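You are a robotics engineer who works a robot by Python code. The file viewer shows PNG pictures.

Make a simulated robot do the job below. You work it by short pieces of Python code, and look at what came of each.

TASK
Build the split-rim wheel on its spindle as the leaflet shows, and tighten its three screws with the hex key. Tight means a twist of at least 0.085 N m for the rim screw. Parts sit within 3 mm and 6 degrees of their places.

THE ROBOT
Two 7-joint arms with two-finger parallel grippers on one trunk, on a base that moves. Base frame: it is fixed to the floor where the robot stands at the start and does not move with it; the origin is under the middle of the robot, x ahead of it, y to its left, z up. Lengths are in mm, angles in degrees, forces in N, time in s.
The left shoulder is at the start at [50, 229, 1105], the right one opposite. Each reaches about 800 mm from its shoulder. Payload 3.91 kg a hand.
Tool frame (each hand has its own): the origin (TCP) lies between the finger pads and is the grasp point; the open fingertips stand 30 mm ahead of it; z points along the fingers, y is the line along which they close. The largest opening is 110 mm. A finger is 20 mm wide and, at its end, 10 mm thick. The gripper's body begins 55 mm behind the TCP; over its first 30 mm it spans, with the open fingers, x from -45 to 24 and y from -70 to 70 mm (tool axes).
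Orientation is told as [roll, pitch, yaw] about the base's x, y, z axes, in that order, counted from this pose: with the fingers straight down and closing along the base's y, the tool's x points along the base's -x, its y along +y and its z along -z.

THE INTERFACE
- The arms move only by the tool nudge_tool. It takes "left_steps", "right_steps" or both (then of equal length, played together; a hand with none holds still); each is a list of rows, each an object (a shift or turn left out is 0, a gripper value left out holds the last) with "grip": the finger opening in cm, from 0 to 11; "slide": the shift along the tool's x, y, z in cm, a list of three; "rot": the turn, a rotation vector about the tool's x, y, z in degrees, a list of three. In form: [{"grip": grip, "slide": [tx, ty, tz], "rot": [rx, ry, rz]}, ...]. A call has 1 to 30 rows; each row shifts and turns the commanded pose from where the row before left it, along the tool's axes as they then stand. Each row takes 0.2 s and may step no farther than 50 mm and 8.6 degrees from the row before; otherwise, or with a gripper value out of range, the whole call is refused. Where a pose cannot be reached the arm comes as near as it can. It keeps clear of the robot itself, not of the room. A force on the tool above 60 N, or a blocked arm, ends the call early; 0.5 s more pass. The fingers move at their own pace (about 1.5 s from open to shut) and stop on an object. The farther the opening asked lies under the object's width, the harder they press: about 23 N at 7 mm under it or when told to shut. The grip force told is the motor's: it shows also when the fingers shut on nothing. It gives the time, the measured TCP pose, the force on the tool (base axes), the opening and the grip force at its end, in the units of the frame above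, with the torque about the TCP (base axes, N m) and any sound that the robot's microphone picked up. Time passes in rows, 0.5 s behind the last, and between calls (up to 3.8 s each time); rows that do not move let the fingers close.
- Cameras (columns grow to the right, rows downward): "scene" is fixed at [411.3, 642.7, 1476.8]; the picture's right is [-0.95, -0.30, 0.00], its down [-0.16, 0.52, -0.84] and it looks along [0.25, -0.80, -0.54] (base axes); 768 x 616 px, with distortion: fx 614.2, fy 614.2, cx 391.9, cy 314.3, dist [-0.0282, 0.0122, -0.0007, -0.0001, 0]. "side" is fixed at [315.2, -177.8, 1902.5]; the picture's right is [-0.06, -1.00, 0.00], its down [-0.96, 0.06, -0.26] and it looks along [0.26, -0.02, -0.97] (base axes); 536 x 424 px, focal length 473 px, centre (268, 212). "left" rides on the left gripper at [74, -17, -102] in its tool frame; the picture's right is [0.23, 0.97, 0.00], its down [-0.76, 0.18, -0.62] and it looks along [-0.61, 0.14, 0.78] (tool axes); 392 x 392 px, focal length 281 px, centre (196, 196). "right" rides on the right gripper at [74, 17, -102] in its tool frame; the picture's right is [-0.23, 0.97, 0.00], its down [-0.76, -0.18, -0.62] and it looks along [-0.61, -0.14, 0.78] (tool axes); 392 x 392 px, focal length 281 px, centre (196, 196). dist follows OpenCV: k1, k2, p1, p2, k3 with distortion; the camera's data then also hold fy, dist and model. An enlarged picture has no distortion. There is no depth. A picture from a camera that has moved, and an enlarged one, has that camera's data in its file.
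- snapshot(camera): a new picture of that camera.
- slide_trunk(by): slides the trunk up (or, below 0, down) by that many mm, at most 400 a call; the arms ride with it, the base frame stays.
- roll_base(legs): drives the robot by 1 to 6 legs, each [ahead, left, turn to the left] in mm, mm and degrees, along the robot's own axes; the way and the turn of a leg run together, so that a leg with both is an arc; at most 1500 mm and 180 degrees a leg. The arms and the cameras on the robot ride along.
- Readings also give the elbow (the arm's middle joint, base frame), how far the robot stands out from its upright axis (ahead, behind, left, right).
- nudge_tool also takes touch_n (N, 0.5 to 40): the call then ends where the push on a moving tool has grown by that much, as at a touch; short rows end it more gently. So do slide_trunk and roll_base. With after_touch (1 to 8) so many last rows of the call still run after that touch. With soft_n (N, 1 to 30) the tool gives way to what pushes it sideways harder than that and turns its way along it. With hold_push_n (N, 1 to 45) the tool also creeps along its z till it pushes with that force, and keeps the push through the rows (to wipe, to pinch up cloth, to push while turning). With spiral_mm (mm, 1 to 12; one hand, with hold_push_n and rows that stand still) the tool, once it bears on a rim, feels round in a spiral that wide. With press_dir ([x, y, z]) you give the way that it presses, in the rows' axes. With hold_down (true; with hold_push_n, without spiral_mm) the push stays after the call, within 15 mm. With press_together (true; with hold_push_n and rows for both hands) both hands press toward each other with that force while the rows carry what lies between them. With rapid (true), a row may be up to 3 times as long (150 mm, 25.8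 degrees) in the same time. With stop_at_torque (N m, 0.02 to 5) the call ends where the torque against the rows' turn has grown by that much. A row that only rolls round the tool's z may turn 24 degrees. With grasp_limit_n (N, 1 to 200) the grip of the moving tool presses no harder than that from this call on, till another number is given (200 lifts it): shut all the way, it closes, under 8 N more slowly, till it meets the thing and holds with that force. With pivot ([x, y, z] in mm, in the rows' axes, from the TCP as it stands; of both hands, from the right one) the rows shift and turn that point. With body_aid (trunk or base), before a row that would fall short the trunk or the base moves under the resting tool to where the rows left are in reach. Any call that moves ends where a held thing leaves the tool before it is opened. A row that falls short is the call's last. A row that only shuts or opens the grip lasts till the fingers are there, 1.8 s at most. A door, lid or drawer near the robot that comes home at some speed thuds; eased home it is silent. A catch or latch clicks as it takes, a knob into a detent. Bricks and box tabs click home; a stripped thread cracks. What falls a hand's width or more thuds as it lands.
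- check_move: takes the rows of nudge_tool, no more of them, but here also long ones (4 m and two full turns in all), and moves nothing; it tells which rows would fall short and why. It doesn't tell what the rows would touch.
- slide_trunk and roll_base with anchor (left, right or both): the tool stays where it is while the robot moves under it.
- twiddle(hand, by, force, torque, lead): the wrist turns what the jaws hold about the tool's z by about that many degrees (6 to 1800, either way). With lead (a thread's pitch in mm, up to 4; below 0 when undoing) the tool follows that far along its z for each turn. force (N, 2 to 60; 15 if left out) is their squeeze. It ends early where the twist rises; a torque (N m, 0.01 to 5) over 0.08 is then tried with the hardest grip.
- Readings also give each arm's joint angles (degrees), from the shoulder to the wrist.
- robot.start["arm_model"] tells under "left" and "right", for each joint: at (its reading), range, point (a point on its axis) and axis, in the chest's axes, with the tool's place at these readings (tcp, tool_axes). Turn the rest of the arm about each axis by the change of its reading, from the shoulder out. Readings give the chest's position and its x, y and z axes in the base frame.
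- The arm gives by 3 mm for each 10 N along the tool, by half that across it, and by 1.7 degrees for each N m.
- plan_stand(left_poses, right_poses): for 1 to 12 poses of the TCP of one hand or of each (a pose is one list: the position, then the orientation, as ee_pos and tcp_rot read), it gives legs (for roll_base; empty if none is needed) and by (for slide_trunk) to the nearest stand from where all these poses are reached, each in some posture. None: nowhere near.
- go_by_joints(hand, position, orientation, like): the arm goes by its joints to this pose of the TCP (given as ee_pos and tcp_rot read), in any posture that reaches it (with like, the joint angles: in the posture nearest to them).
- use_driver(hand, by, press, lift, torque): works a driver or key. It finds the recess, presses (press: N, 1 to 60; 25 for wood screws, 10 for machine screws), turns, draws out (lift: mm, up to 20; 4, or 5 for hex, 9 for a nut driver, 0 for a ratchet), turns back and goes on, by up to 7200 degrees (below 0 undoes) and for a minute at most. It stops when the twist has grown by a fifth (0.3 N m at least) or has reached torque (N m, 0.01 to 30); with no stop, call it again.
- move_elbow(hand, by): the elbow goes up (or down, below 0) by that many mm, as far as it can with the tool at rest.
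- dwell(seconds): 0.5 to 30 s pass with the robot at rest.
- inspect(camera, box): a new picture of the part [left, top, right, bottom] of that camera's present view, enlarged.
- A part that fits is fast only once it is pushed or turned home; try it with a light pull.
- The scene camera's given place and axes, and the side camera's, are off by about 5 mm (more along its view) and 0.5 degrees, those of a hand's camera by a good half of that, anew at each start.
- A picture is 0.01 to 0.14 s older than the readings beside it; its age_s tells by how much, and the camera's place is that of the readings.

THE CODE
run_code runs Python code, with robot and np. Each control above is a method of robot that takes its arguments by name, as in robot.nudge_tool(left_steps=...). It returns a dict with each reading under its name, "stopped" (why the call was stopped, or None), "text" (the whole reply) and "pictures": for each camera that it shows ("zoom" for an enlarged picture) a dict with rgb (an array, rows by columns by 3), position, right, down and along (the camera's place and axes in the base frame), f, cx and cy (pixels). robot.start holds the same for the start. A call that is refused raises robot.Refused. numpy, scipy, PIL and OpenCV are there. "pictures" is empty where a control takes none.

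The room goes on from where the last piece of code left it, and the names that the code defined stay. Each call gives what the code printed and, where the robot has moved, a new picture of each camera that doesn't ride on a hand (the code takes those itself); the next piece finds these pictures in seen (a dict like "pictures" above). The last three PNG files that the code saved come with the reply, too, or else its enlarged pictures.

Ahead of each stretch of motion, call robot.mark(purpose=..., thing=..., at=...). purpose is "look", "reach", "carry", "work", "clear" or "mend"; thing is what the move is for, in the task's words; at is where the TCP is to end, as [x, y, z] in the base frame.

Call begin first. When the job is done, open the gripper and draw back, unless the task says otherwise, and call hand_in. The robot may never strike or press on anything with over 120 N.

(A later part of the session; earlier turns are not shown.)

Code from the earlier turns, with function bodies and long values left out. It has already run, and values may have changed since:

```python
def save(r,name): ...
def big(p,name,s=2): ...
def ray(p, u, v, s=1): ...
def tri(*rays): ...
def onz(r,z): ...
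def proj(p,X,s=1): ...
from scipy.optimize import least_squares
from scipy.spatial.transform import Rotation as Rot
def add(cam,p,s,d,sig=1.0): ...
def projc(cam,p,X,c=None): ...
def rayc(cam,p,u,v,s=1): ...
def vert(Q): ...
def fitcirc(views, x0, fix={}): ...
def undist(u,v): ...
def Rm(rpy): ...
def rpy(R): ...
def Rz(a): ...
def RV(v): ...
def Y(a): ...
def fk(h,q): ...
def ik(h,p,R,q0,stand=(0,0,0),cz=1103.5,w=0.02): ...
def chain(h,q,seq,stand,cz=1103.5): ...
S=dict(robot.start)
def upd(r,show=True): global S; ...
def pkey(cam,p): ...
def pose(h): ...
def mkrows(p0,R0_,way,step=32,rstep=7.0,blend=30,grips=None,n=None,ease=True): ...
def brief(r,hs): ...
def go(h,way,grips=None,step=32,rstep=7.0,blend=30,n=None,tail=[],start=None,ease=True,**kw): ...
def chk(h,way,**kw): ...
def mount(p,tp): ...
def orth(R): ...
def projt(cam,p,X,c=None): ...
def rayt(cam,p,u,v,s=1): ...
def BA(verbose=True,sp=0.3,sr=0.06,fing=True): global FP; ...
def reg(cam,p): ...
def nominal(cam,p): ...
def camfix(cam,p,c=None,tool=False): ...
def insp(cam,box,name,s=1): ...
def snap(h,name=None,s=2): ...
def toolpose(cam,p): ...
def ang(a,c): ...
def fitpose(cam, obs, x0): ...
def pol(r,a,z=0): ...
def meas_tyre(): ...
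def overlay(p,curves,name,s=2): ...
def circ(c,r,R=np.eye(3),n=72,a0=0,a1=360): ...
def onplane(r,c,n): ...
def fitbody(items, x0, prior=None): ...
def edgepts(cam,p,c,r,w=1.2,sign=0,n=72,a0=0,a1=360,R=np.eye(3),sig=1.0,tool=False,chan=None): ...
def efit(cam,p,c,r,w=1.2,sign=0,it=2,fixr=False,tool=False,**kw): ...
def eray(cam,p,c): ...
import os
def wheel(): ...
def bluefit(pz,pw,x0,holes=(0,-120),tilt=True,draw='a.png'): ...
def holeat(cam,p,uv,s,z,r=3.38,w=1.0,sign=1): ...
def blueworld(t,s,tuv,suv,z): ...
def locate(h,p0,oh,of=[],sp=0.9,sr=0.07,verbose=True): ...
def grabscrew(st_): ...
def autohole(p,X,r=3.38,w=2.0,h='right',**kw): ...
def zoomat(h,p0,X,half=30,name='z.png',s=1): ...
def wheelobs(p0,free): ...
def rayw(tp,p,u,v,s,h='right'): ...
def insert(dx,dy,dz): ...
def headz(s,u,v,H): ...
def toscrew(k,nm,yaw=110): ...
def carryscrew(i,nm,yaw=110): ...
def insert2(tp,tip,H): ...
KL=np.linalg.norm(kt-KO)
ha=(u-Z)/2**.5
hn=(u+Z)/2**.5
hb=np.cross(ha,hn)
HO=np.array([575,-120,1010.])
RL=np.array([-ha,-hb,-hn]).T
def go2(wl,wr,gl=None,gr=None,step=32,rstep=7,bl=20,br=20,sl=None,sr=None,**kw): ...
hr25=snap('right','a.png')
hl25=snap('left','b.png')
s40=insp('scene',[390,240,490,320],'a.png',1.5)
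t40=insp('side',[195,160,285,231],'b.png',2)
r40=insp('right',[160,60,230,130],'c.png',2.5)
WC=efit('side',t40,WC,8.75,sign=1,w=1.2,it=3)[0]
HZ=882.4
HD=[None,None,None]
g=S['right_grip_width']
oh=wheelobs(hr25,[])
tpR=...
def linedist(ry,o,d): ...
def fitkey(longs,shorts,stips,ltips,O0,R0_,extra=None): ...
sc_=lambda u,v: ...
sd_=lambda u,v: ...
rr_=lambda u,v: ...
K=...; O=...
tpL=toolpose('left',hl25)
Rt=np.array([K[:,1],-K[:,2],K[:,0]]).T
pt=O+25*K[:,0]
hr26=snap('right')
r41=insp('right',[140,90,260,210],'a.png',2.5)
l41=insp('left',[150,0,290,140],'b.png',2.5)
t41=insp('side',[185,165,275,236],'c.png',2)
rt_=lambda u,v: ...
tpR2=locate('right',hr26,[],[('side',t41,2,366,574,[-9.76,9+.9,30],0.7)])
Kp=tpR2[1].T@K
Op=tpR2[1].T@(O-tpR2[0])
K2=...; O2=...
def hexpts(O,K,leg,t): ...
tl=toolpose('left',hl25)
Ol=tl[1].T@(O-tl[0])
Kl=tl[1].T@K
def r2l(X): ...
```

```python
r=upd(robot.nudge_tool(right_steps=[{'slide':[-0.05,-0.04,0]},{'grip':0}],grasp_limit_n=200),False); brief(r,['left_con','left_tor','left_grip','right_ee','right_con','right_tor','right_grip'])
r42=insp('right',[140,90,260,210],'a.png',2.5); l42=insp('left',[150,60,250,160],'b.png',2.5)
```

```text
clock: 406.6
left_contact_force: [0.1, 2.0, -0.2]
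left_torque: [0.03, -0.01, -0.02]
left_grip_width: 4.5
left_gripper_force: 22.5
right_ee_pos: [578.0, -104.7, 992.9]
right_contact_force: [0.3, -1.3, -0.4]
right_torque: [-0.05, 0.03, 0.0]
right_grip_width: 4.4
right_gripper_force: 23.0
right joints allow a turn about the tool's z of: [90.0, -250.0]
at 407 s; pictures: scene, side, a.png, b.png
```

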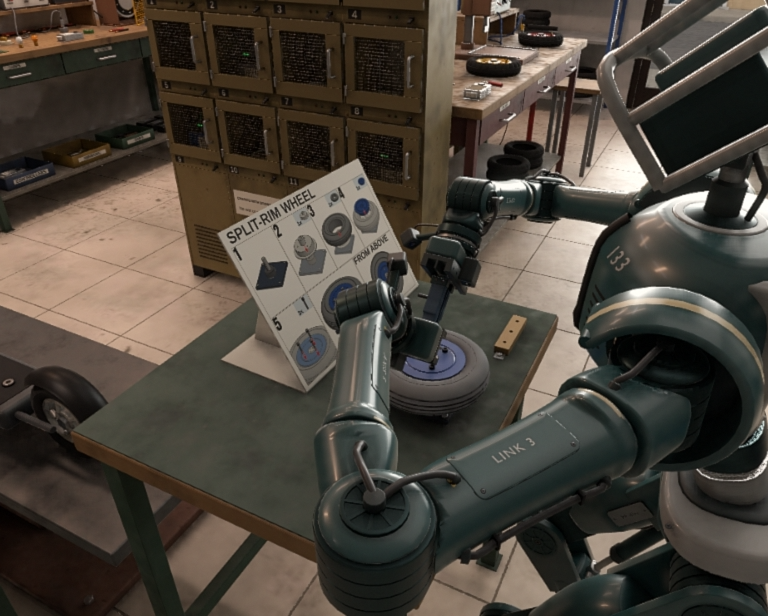

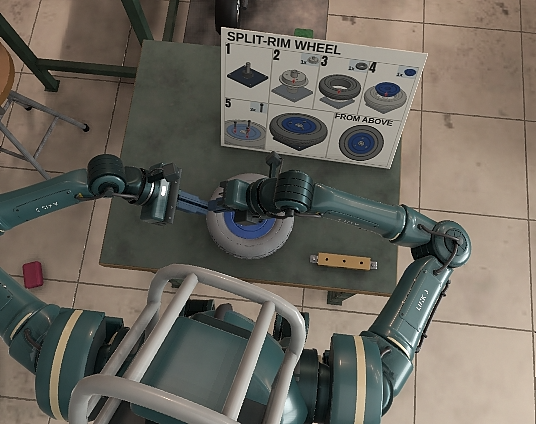

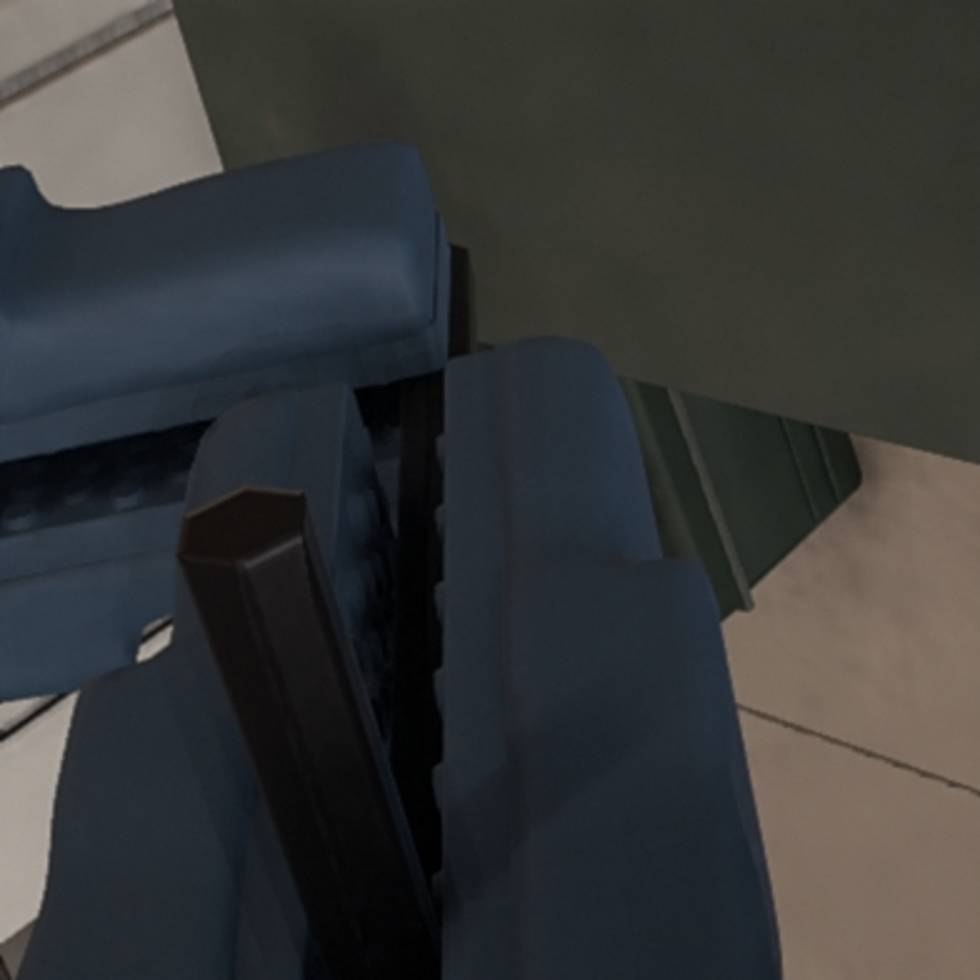

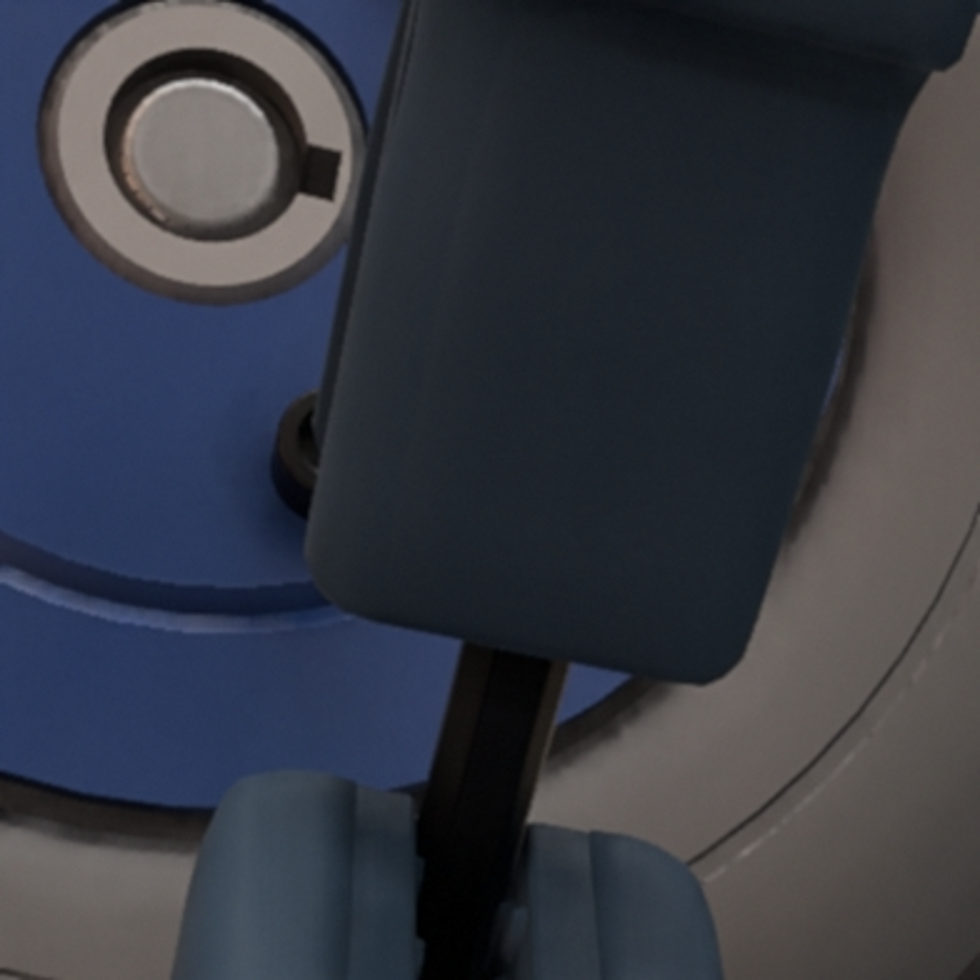

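```python
HOL=pose('left'); HOR=pose('right')
robot.mark(purpose='clear',thing='hex key (left hand lets go)',at=[640,65,1040])
r=upd(robot.nudge_tool(left_steps=[{'grip':2.4}]),False); brief(r,['left_grip','right_grip'])
r=go('left',[(HOL[0]+45*hn,RL),((640,65,1040),RL)],step=30,blend=15)
r43=insp('right',[150,85,240,175],'b.png',2.5)
robot.mark(purpose='carry',thing='hex key (to the left rim screw)',at=[float(HD[1][0]),float(HD[1][1]),953])
r=go('right',[(HD[1]*[1,1,0]+[0,0,985],-125),(HD[1]*[1,1,0]+[0,0,959],-120)],step=30,blend=12)
hr27=snap('right','a.png'); r44=insp('right',[160,85,230,155],'b.png',2.5); s44=insp('scene',[385,310,475,382],'c.png',1.5)
```

```text
clock: 407.4
left_grip_width: 23.5
left_gripper_force: 0.1
right_grip_width: 4.4
right_gripper_force: 23.1
left joints allow a turn about the tool's z of: [140.0, -240.0]
clock: 409.2
left_ee_pos: [641.8, 65.3, 1041.0]
left_tcp_rot: [-0.2, 45.1, 79.7]
left_contact_force: [-0.2, 0.2, 0.1]
left_torque: [0.0, -0.03, 0.0]
left_grip_width: 23.5
left_gripper_force: 0.1
left_joint angles: [89.7, 74.3, -76.4, 112.5, -49.6, 73.6, -52.8]
left_elbow: [458.5, 404.6, 1108.1]
left joints allow a turn about the tool's z of: [120.0, -230.0]
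clock: 412.4
right_ee_pos: [576.5, -126.6, 958.5]
right_tcp_rot: [0.2, -0.2, -119.8]
right_contact_force: [1.0, -0.3, 0.0]
right_torque: [-0.05, 0.03, -0.02]
right_grip_width: 4.4
right_gripper_force: 23.2
right_joint angles: [90.4, 12.7, -82.3, 105.4, -87.8, 97.6, 22.7]
right_elbow: [520.8, -418.0, 1108.8]
right joints allow a turn about the tool's z of: [150.0, -190.0]
at 412 s; pictures: scene, side, a.png, b.png, c.png
```

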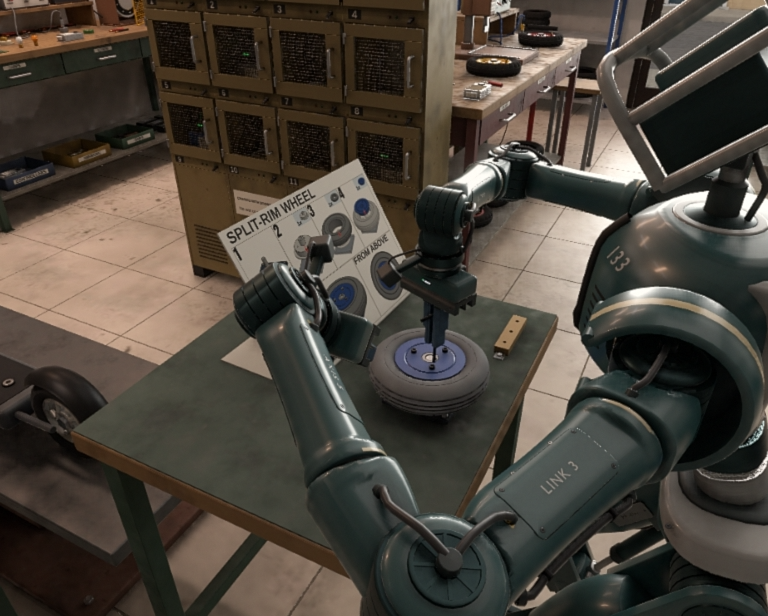

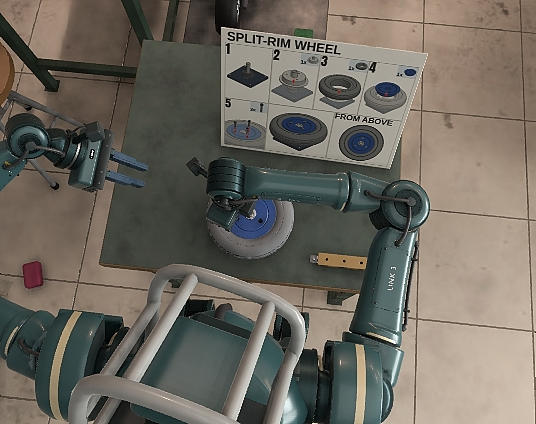

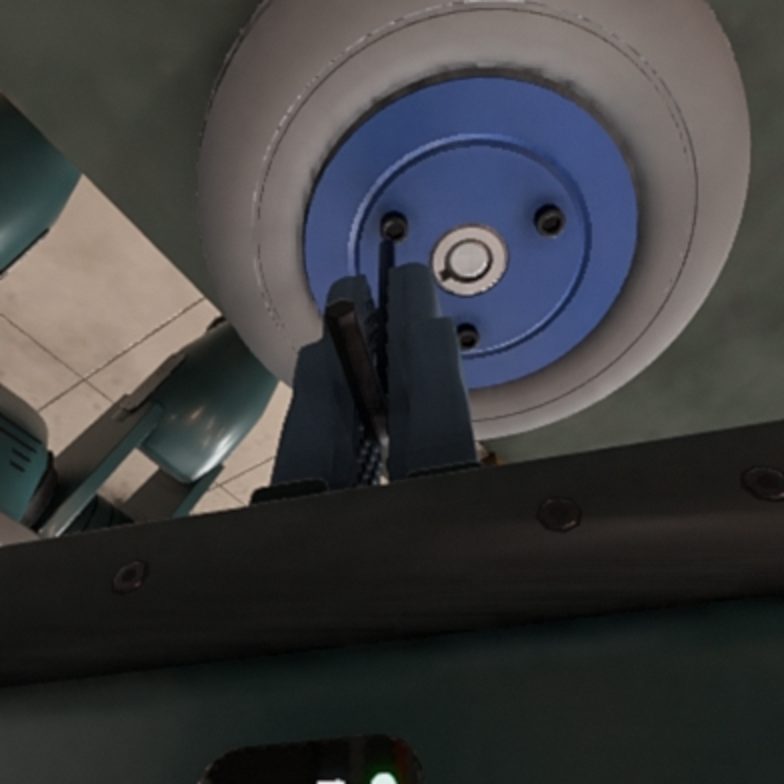

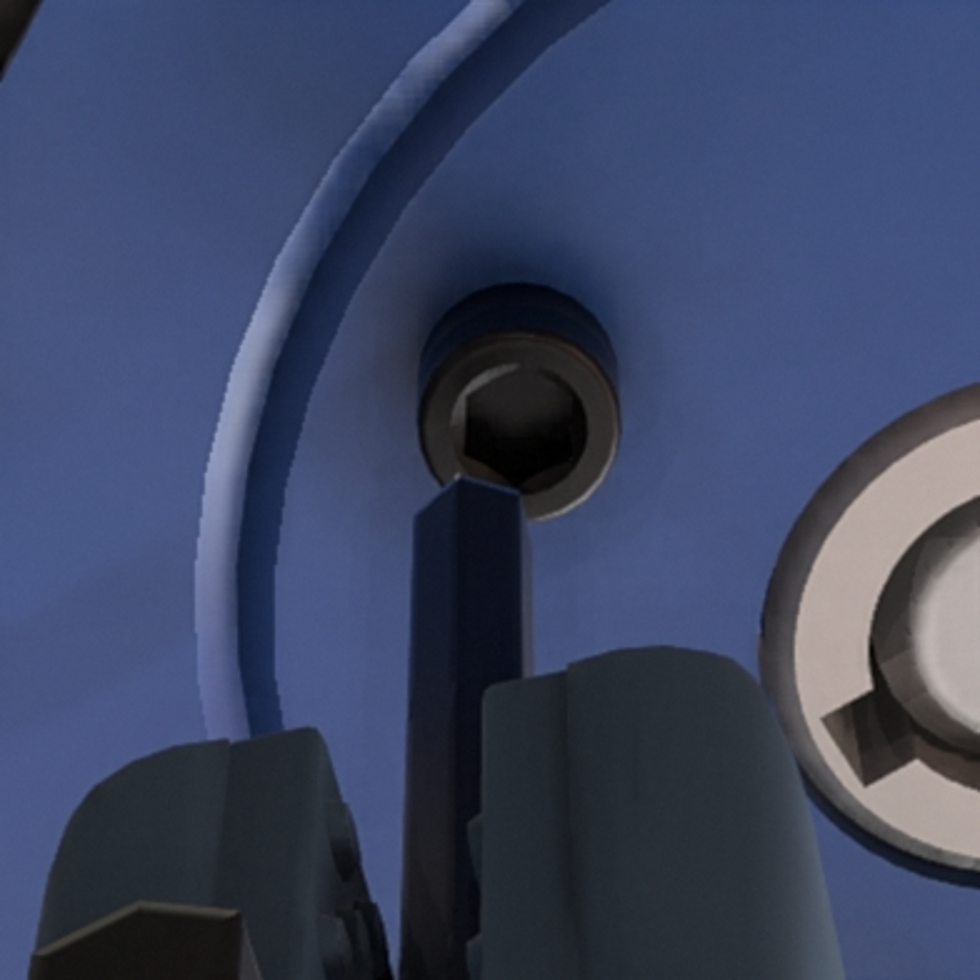

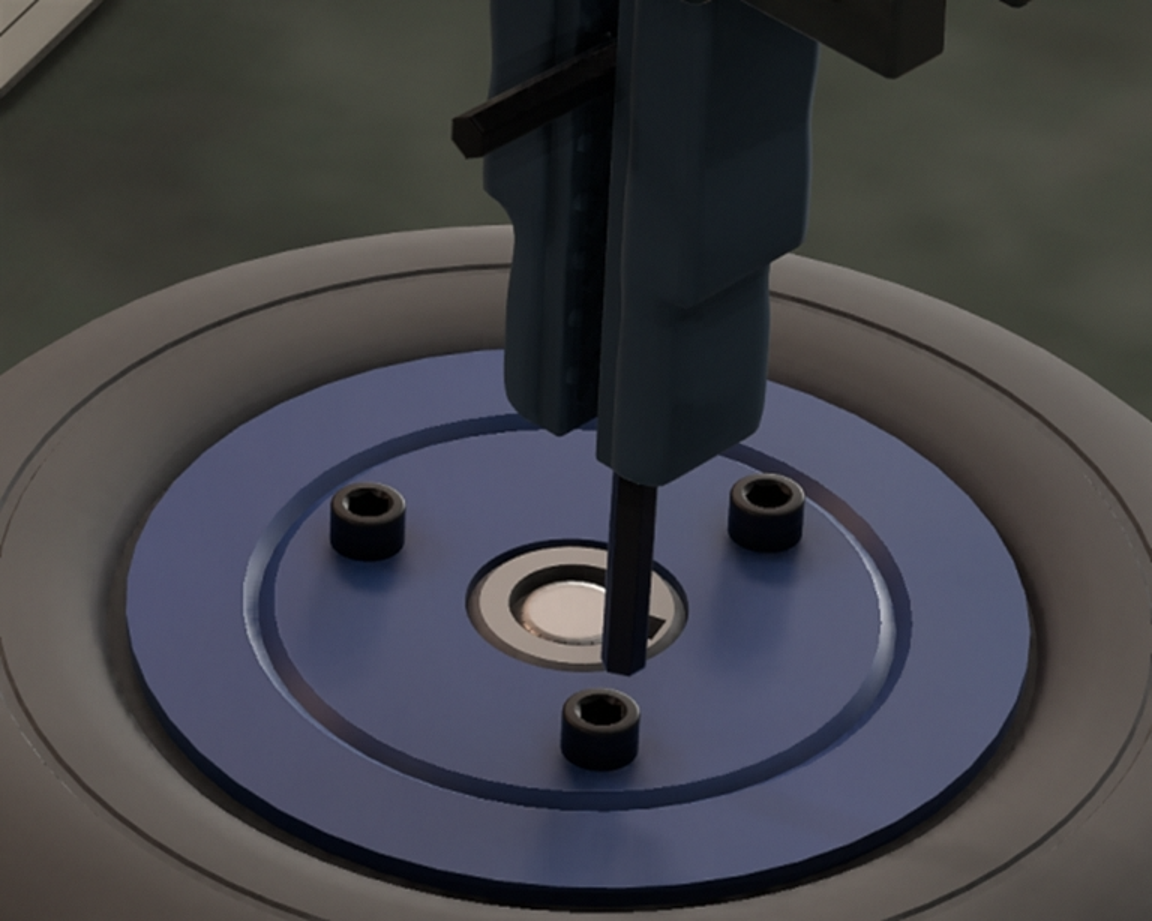

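```python
g=S['right_grip_width']
def headray(p,X):
    z=zoomat('right',p,X); return z
oh=wheelobs(hr27,[])
tp=locate('right',hr27,oh+[(r44,2.5,519,430,HD[1],1.5),(hr27,2,549,221,HD[0],0.4)],[('scene',s44,1.5,597,458,[9.76,-g/2-.9,30],1.5)])
tip,e=tri(rayw(tp,r44,474,531,2.5),rayc('scene',s44,623.5,663,1.5)); hd,e2=tri(rayw(tp,r44,519,430,2.5),rayc('scene',s44,601,709,1.5))
TIP=tp[1].T@(tip-tp[0]); print(tip,e,TIP,'head',hd,e2,HD[1],tp[1].T@(hd-tp[0]),rpy(tp[1]))
def hexang(tp,p,s,pts,c):
    A=[ang(onz(rayw(tp,p,u,v,s),c[2]-0.3),c)%60 for u,v in pts]; print('corner angles',np.round(A,1))
    return np.degrees(np.angle(np.mean(np.exp(6j*np.radians(A)))))/6%60
print('socket',hexang(tp,r44,2.5,[(466,398),(466,456),(524,492),(521,364)],hd),'key',rpy(tp[1])[2]%60)
st,e=tri(rayw(tp,hr27,339,309,2),rayc('scene',s44,462,137,1.5)); print('short tip',tp[1].T@(st-tp[0]),e)
for i,uv in ((0,(369,500)),(1,(601,709)),(2,(768,491))): print(onz(rayc('scene',s44,*uv,1.5),hd[2]),HD[i])
big(s44,'a.png',0.3)
```

```text
bore [-0.48 -0.14  0.  ] 8.81 0.007
shift [ 0.42  0.   -0.    0.01 -0.03 -0.02] res [-0.8  -1.34 -0.04  0.85  3.29  2.97 -0.57 -0.11]
[ 575.61 -126.51  890.54] [0.02615866629912774, 0.026158666299275844] [-0.91  0.05 68.21] head [ 578.21 -126.9   882.52] [0.051046797366456745, 0.05104679736637141] [ 578.02 -127.08  882.4 ] [ 0.07  2.46 76.24] [   0.24   -0.14 -119.85]
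corner angles [47.7 47.  51.  45.5]
socket 47.81121308328338 key 0.1473689662955593
short tip [ 31.43   0.28 -24.6 ] [0.4004995210618105, 0.40049952106196884]
[ 617.63 -161.16  882.52] [ 618.06 -160.9   882.4 ]
[ 578.25 -126.85  882.52] [ 578.02 -127.08  882.4 ]
[ 568.71 -178.7   882.52] [ 568.29 -178.08  882.4 ]
at 412 s; pictures: a.png
```

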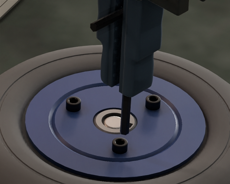

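```python
def overhead(hd,yaw,gap): return np.array(hd)+[0,0,gap]-Y(yaw)@TIP
hd1=hd.copy()
r=go('right',[(overhead(hd1,-132.2,5),-132.2)],start=tp,n=2)
s45=insp('scene',[385,310,475,382],'a.png',1.0); hr28=snap('right'); r45=insp('right',[160,85,230,155],'b.png',2.5)
print(projc('scene',s45,hd1+[0,0,5]))
```

```text
clock: 413.2
right_ee_pos: [579.5, -127.4, 956.2]
right_tcp_rot: [-0.2, 0.2, -132.2]
right_contact_force: [0.2, 0.2, 0.3]
right_torque: [-0.03, 0.04, 0.01]
right_grip_width: 4.4
right_gripper_force: 23.3
right_joint angles: [90.1, 13.2, -82.5, 105.1, -87.9, 97.0, 34.4]
right_elbow: [519.4, -420.6, 1108.6]
right joints allow a turn about the tool's z of: [140.0, -200.0]
[402.36 451.52]
at 413 s; pictures: scene, side, a.png, b.png
```

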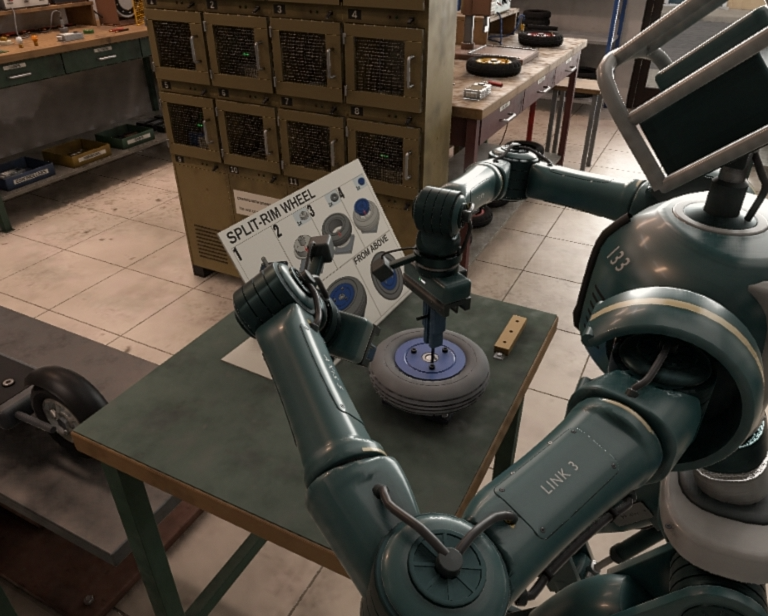

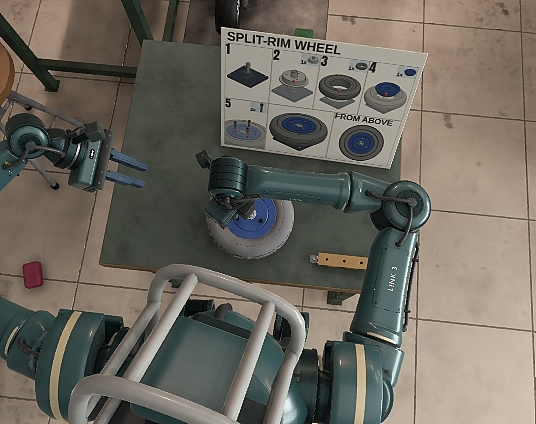

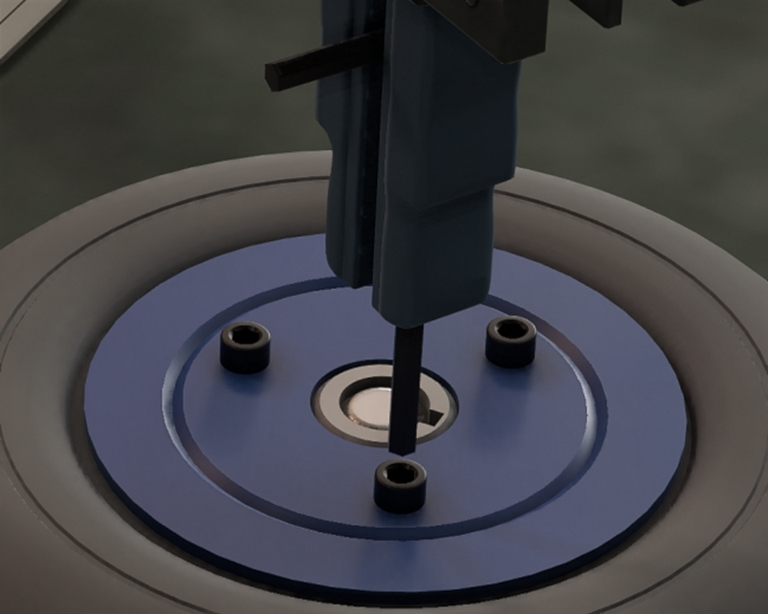

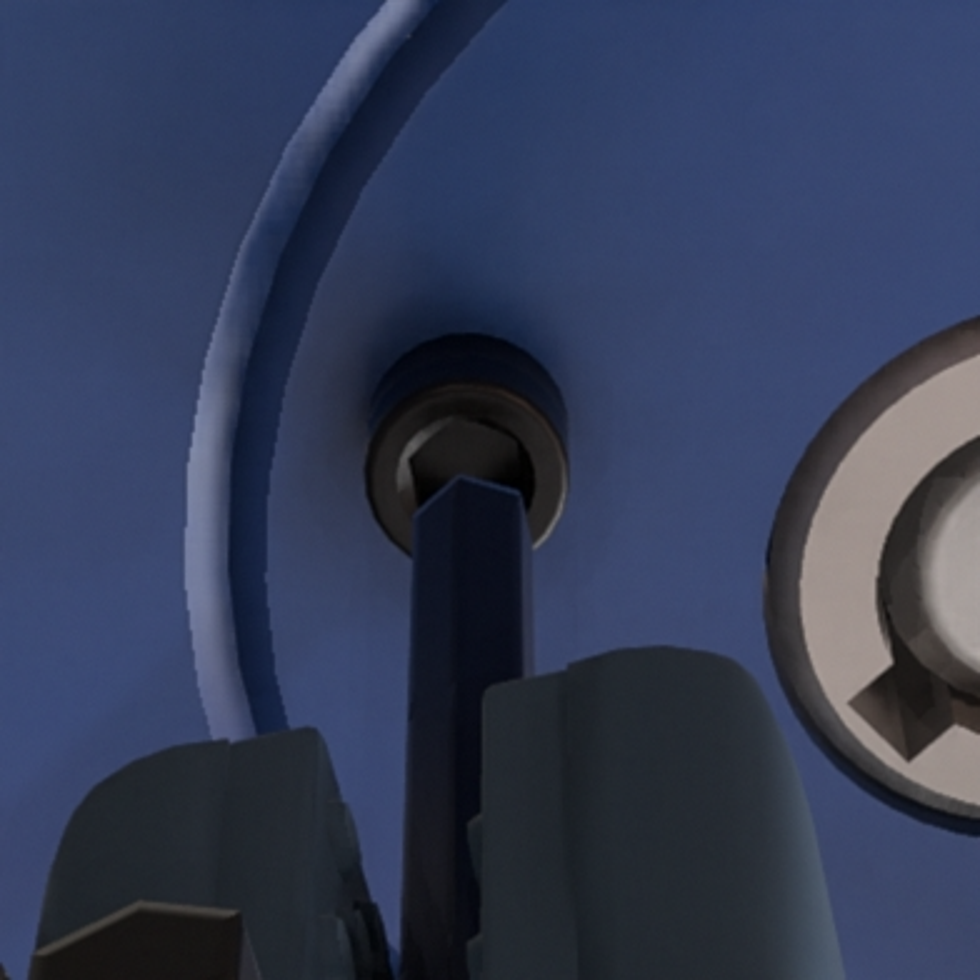

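```python
robot.mark(purpose='work',thing='left rim screw (tighten with the hex key)',at=[579,-127,948])
r=upd(robot.use_driver(hand='right',by=360,press=10,lift=5,torque=0.15),False); brief(r,['right'])
s46=insp('scene',[385,310,475,382],'c.png',1.5); hr29=snap('right','a.png'); r46=insp('right',[160,85,230,155],'b.png',2.5)
```

```text
STOPPED the twist has grown
clock: 439.6
right_ee_pos: [575.9, -129.5, 947.3]
right_tcp_rot: [-0.4, 3.4, -146.2]
right_contact_force: [-0.6, 0.6, 0.1]
right_torque: [0.03, -0.01, 0.03]
right_grip_width: 4.4
right_gripper_force: 22.5
right_joint angles: [87.8, 15.0, -81.9, 108.5, -91.9, 95.3, 49.4]
right_elbow: [516.4, -430.2, 1094.7]
turned: 34.0
stopped: the twist has grown
at 440 s; pictures: scene, side, c.png, a.png, b.png
```

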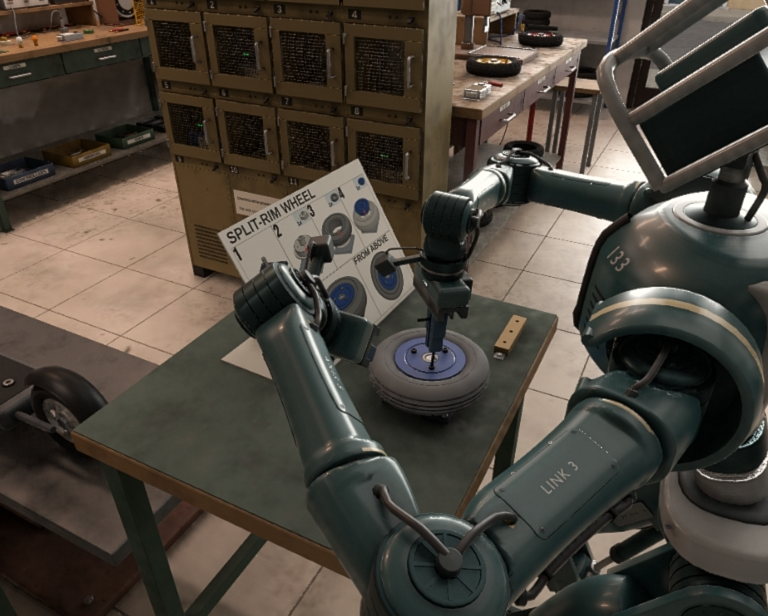

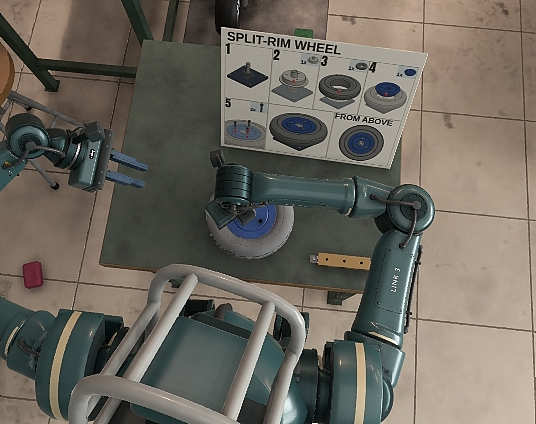

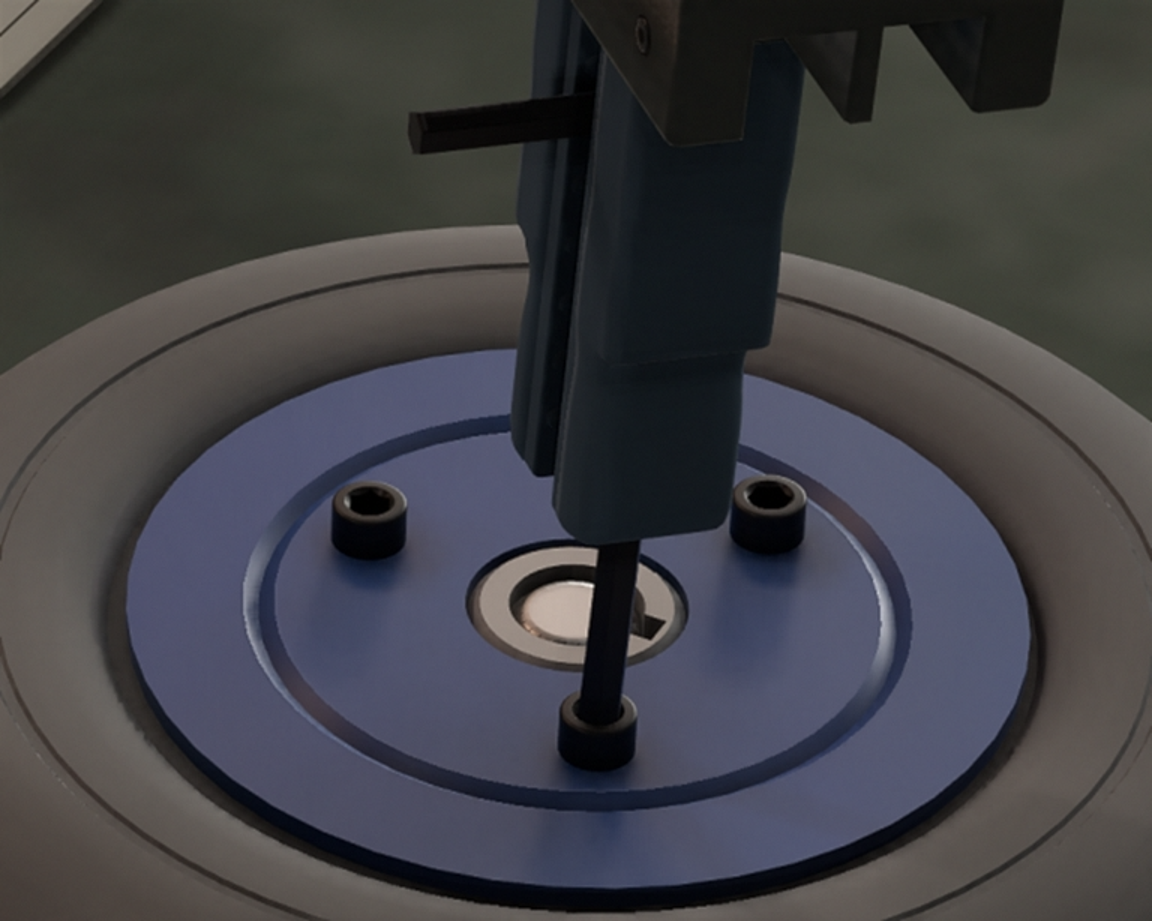

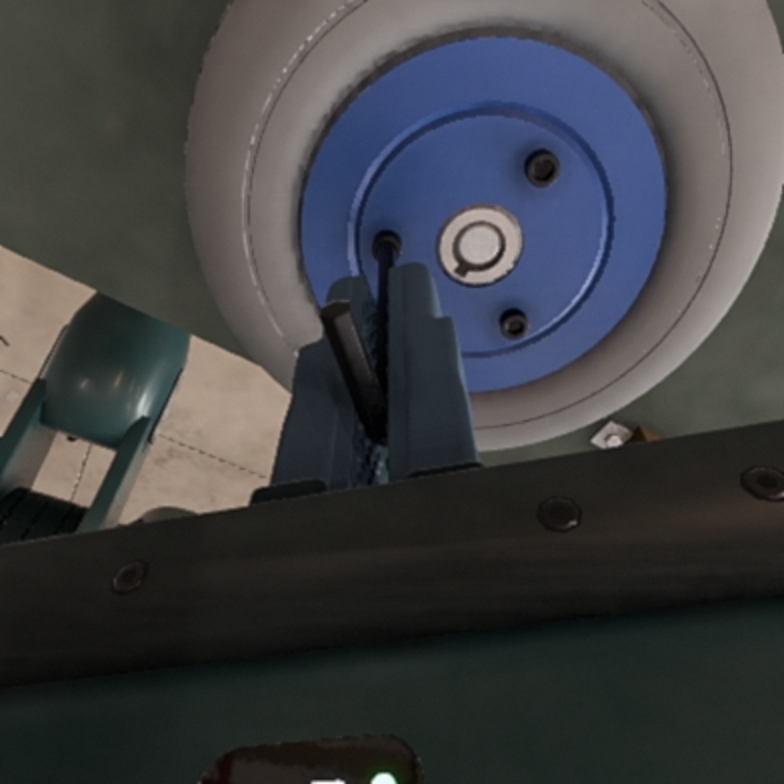

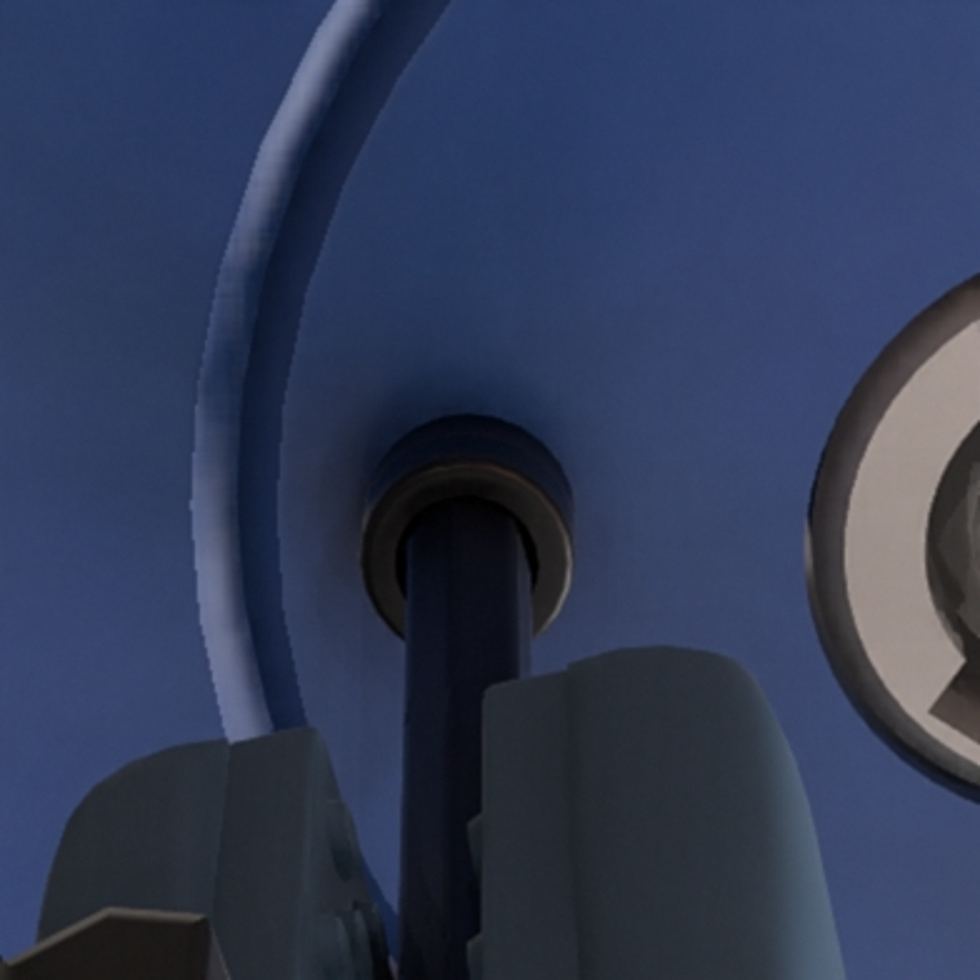

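```python
def upright(h='right',dz=0.05):
    p,R=pose(h); yaw=ang(-R[:,0],[0,0]); rv=Rot.from_matrix(R.T@Y(yaw)).as_rotvec(degrees=True)
    return [{'rot':[float(x) for x in rv/2]},{'rot':[float(x) for x in rv/2],'slide':[0,0,dz]}]
PV=[-0.9,0,66.5]
r=upd(robot.nudge_tool(right_steps=upright(),pivot=PV),False); brief(r,['right_ee','right_tcp','right_con','right_tor'])
r=upd(robot.nudge_tool(right_steps=[{'rot':[0,0,1.5]}]*16,pivot=PV,stop_at_torque=0.12),False); brief(r,['right'])
r47=insp('right',[160,85,230,155],'b.png',2.5)
```

```text
clock: 440.2
right_ee_pos: [581.0, -127.8, 947.1]
right_tcp_rot: [0.1, 0.1, -146.2]
right_contact_force: [0.1, 2.0, -1.2]
right_torque: [0.07, 0.05, -0.01]
right joints allow a turn about the tool's z of: [120.0, -220.0]
STOPPED stopped in row 6 (right hand): the torque grew by the amount asked; the commanded pose is now the measured one
clock: 441.8
right_ee_pos: [581.4, -127.9, 946.9]
right_tcp_rot: [-0.1, 0.0, -152.1]
right_contact_force: [1.1, -0.3, -0.6]
right_torque: [0.04, -0.01, 0.02]
right_grip_width: 4.4
right_gripper_force: 23.3
right_joint angles: [88.3, 12.9, -82.3, 104.9, -89.7, 97.4, 54.0]
right_elbow: [520.7, -420.1, 1098.4]
right joints allow a turn about the tool's z of: [110.0, -220.0]
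stopped in row 6 (right hand): the torque grew by the amount asked; the commanded pose is now the measured one
at 442 s; pictures: scene, side, b.png
```

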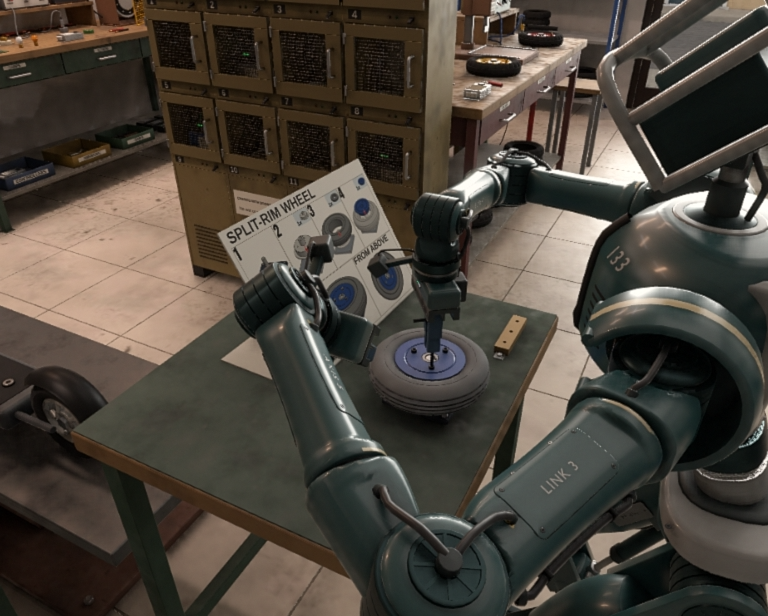

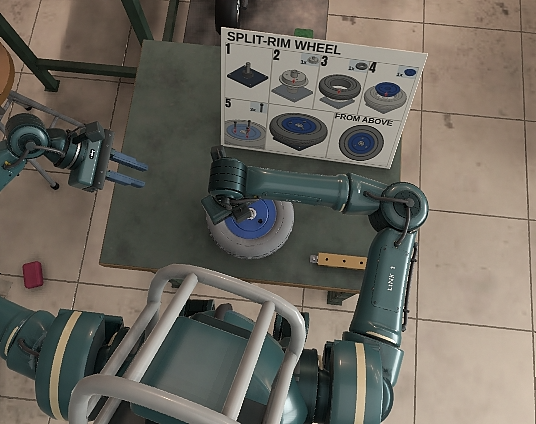

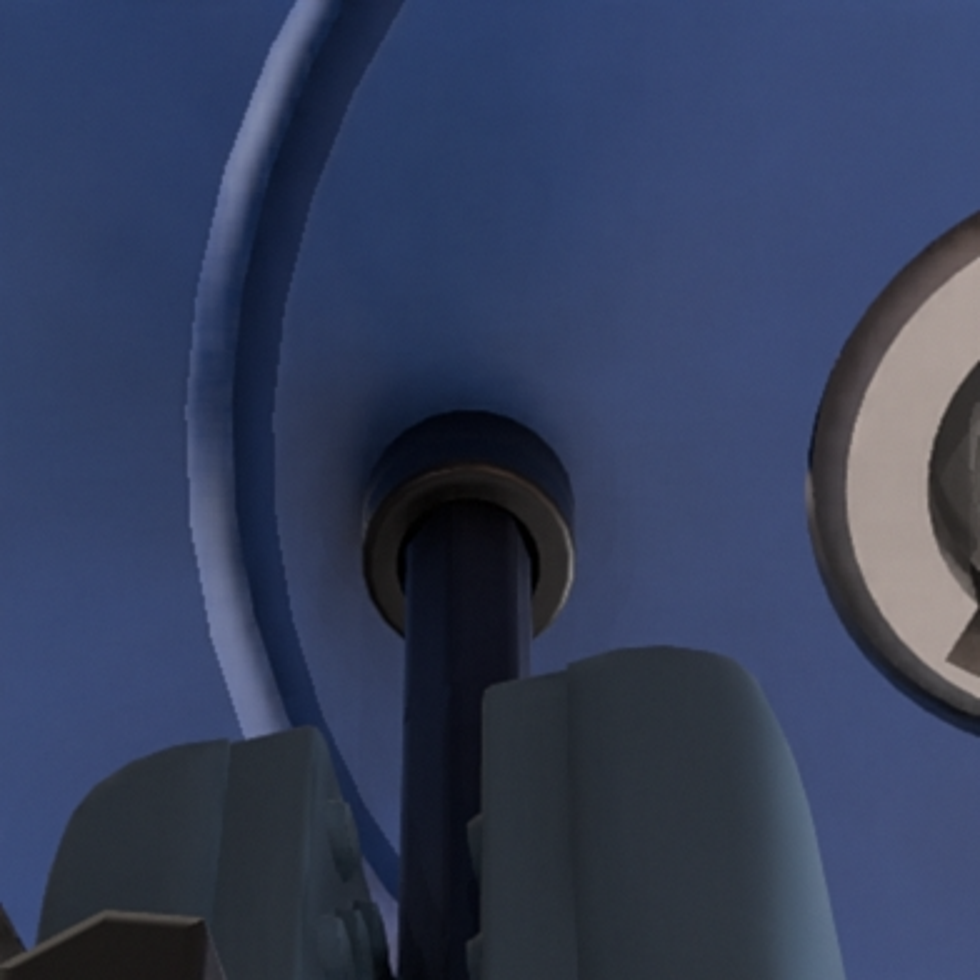

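```python
hr30=snap('right')
za=zoomat('right',hr30,HD[0],half=30,name='a.png',s=2.5); zb=zoomat('right',hr30,HD[2],half=30,name='b.png',s=2.5)
s47=insp('scene',[385,310,475,382],'c.png',1.5)
```

```text
at 442 s; pictures: a.png, b.png, c.png
```

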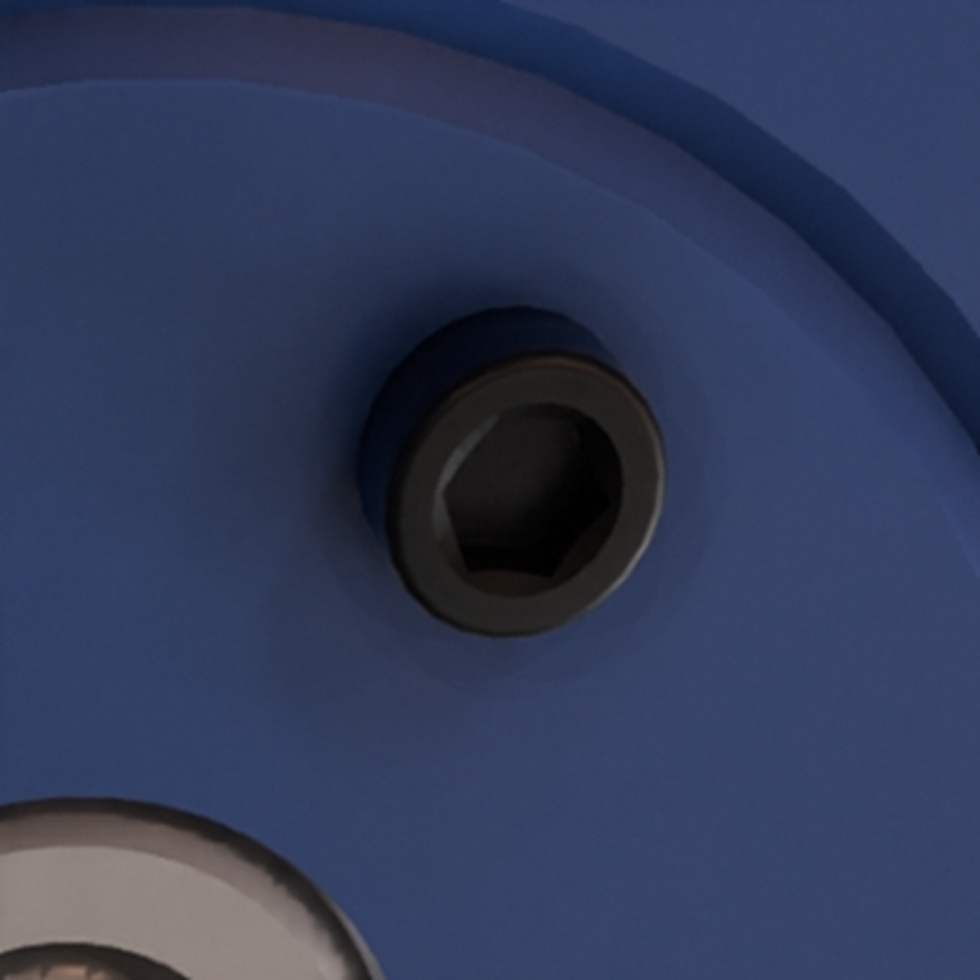

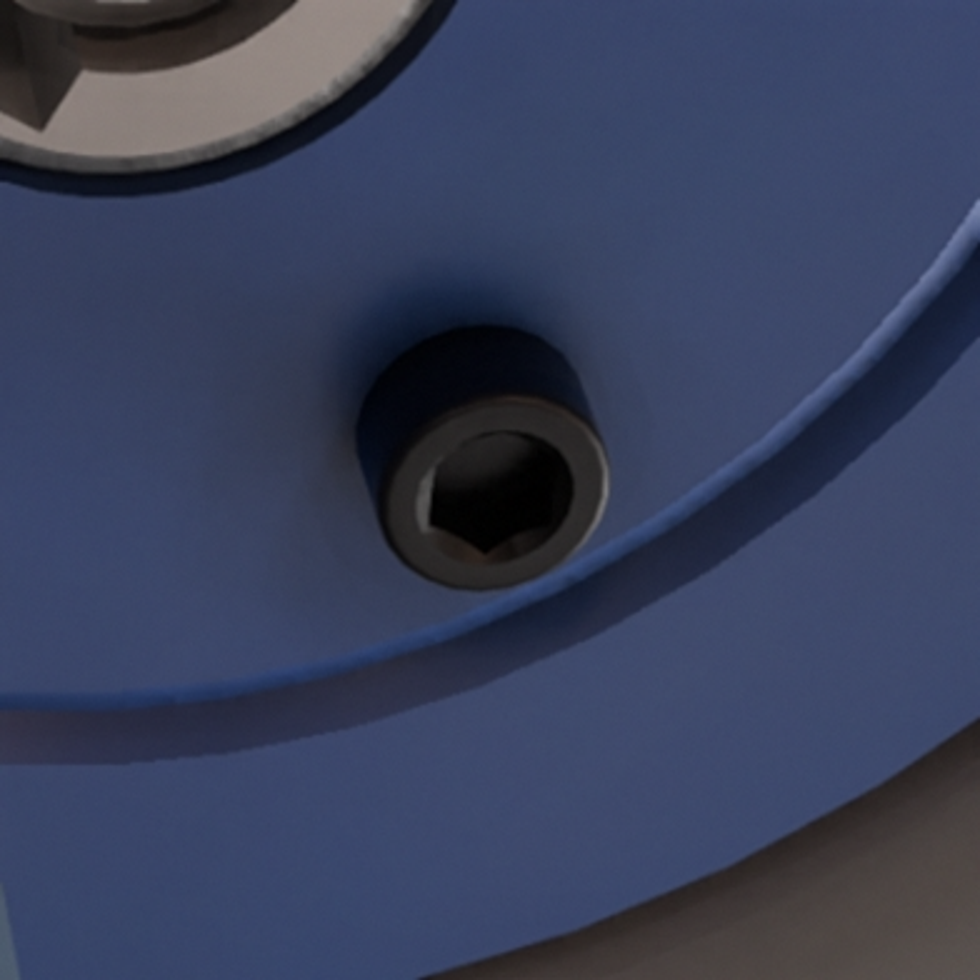

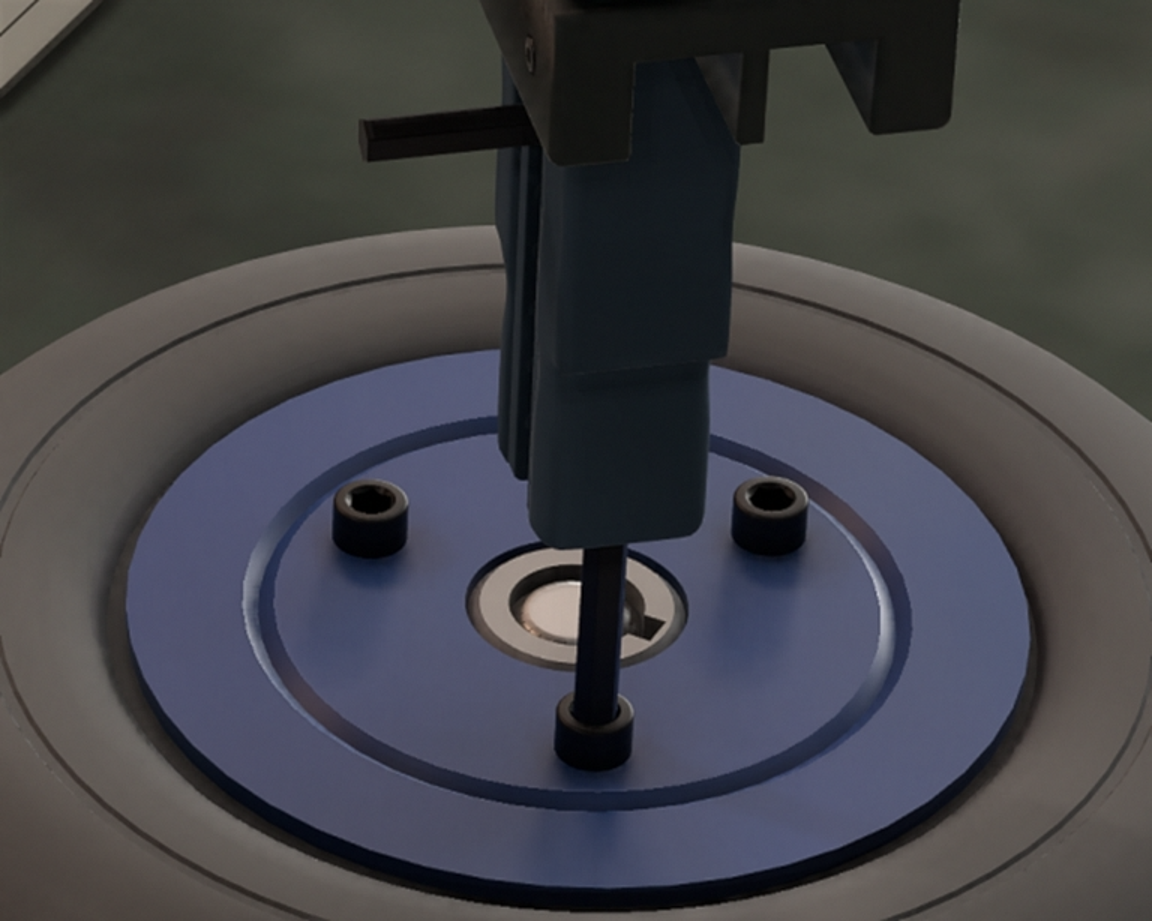

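```python
tp=toolpose('right',hr30)
print(tp[0], rpy(tp[1]))
hd0,e0=tri(rayw(tp,za,528,500,2.5),rayc('scene',s47,371,498,1.5))
hd2,e2=tri(rayw(tp,zb,494,496,2.5),rayc('scene',s47,771,493,1.5))
print(hd0,e0,hd2,e2)
print(hexang(tp,za,2.5,[(444,497),(468,572),(552,577),(609,503),(498,417)],hd0))
print(hexang(tp,zb,2.5,[(430,528),(486,555),(554,527),(435,466)],hd2))
print(pose('right'))
```

```text
[ 580.3  -126.94  946.74] [  -0.09   -0.02 -152.11]
[ 617.89 -162.35  881.87] [0.22826117558810832, 0.22826117558828993] [ 568.33 -178.26  882.47] [0.15211946635186596, 0.15211946635184126]
corner angles [39.9 38.  42.1 45.5 41.8]
41.44453540082053
corner angles [17.2 16.4 15.7 16.4]
16.432162787795985
(array([ 581.4, -127.9,  946.9]), array([[ 0.88,  0.47, -0.  ],
       [ 0.47, -0.88,  0.  ],
       [ 0.  , -0.  , -1.  ]]))
at 442 s; pictures: none, as the robot has not moved
```

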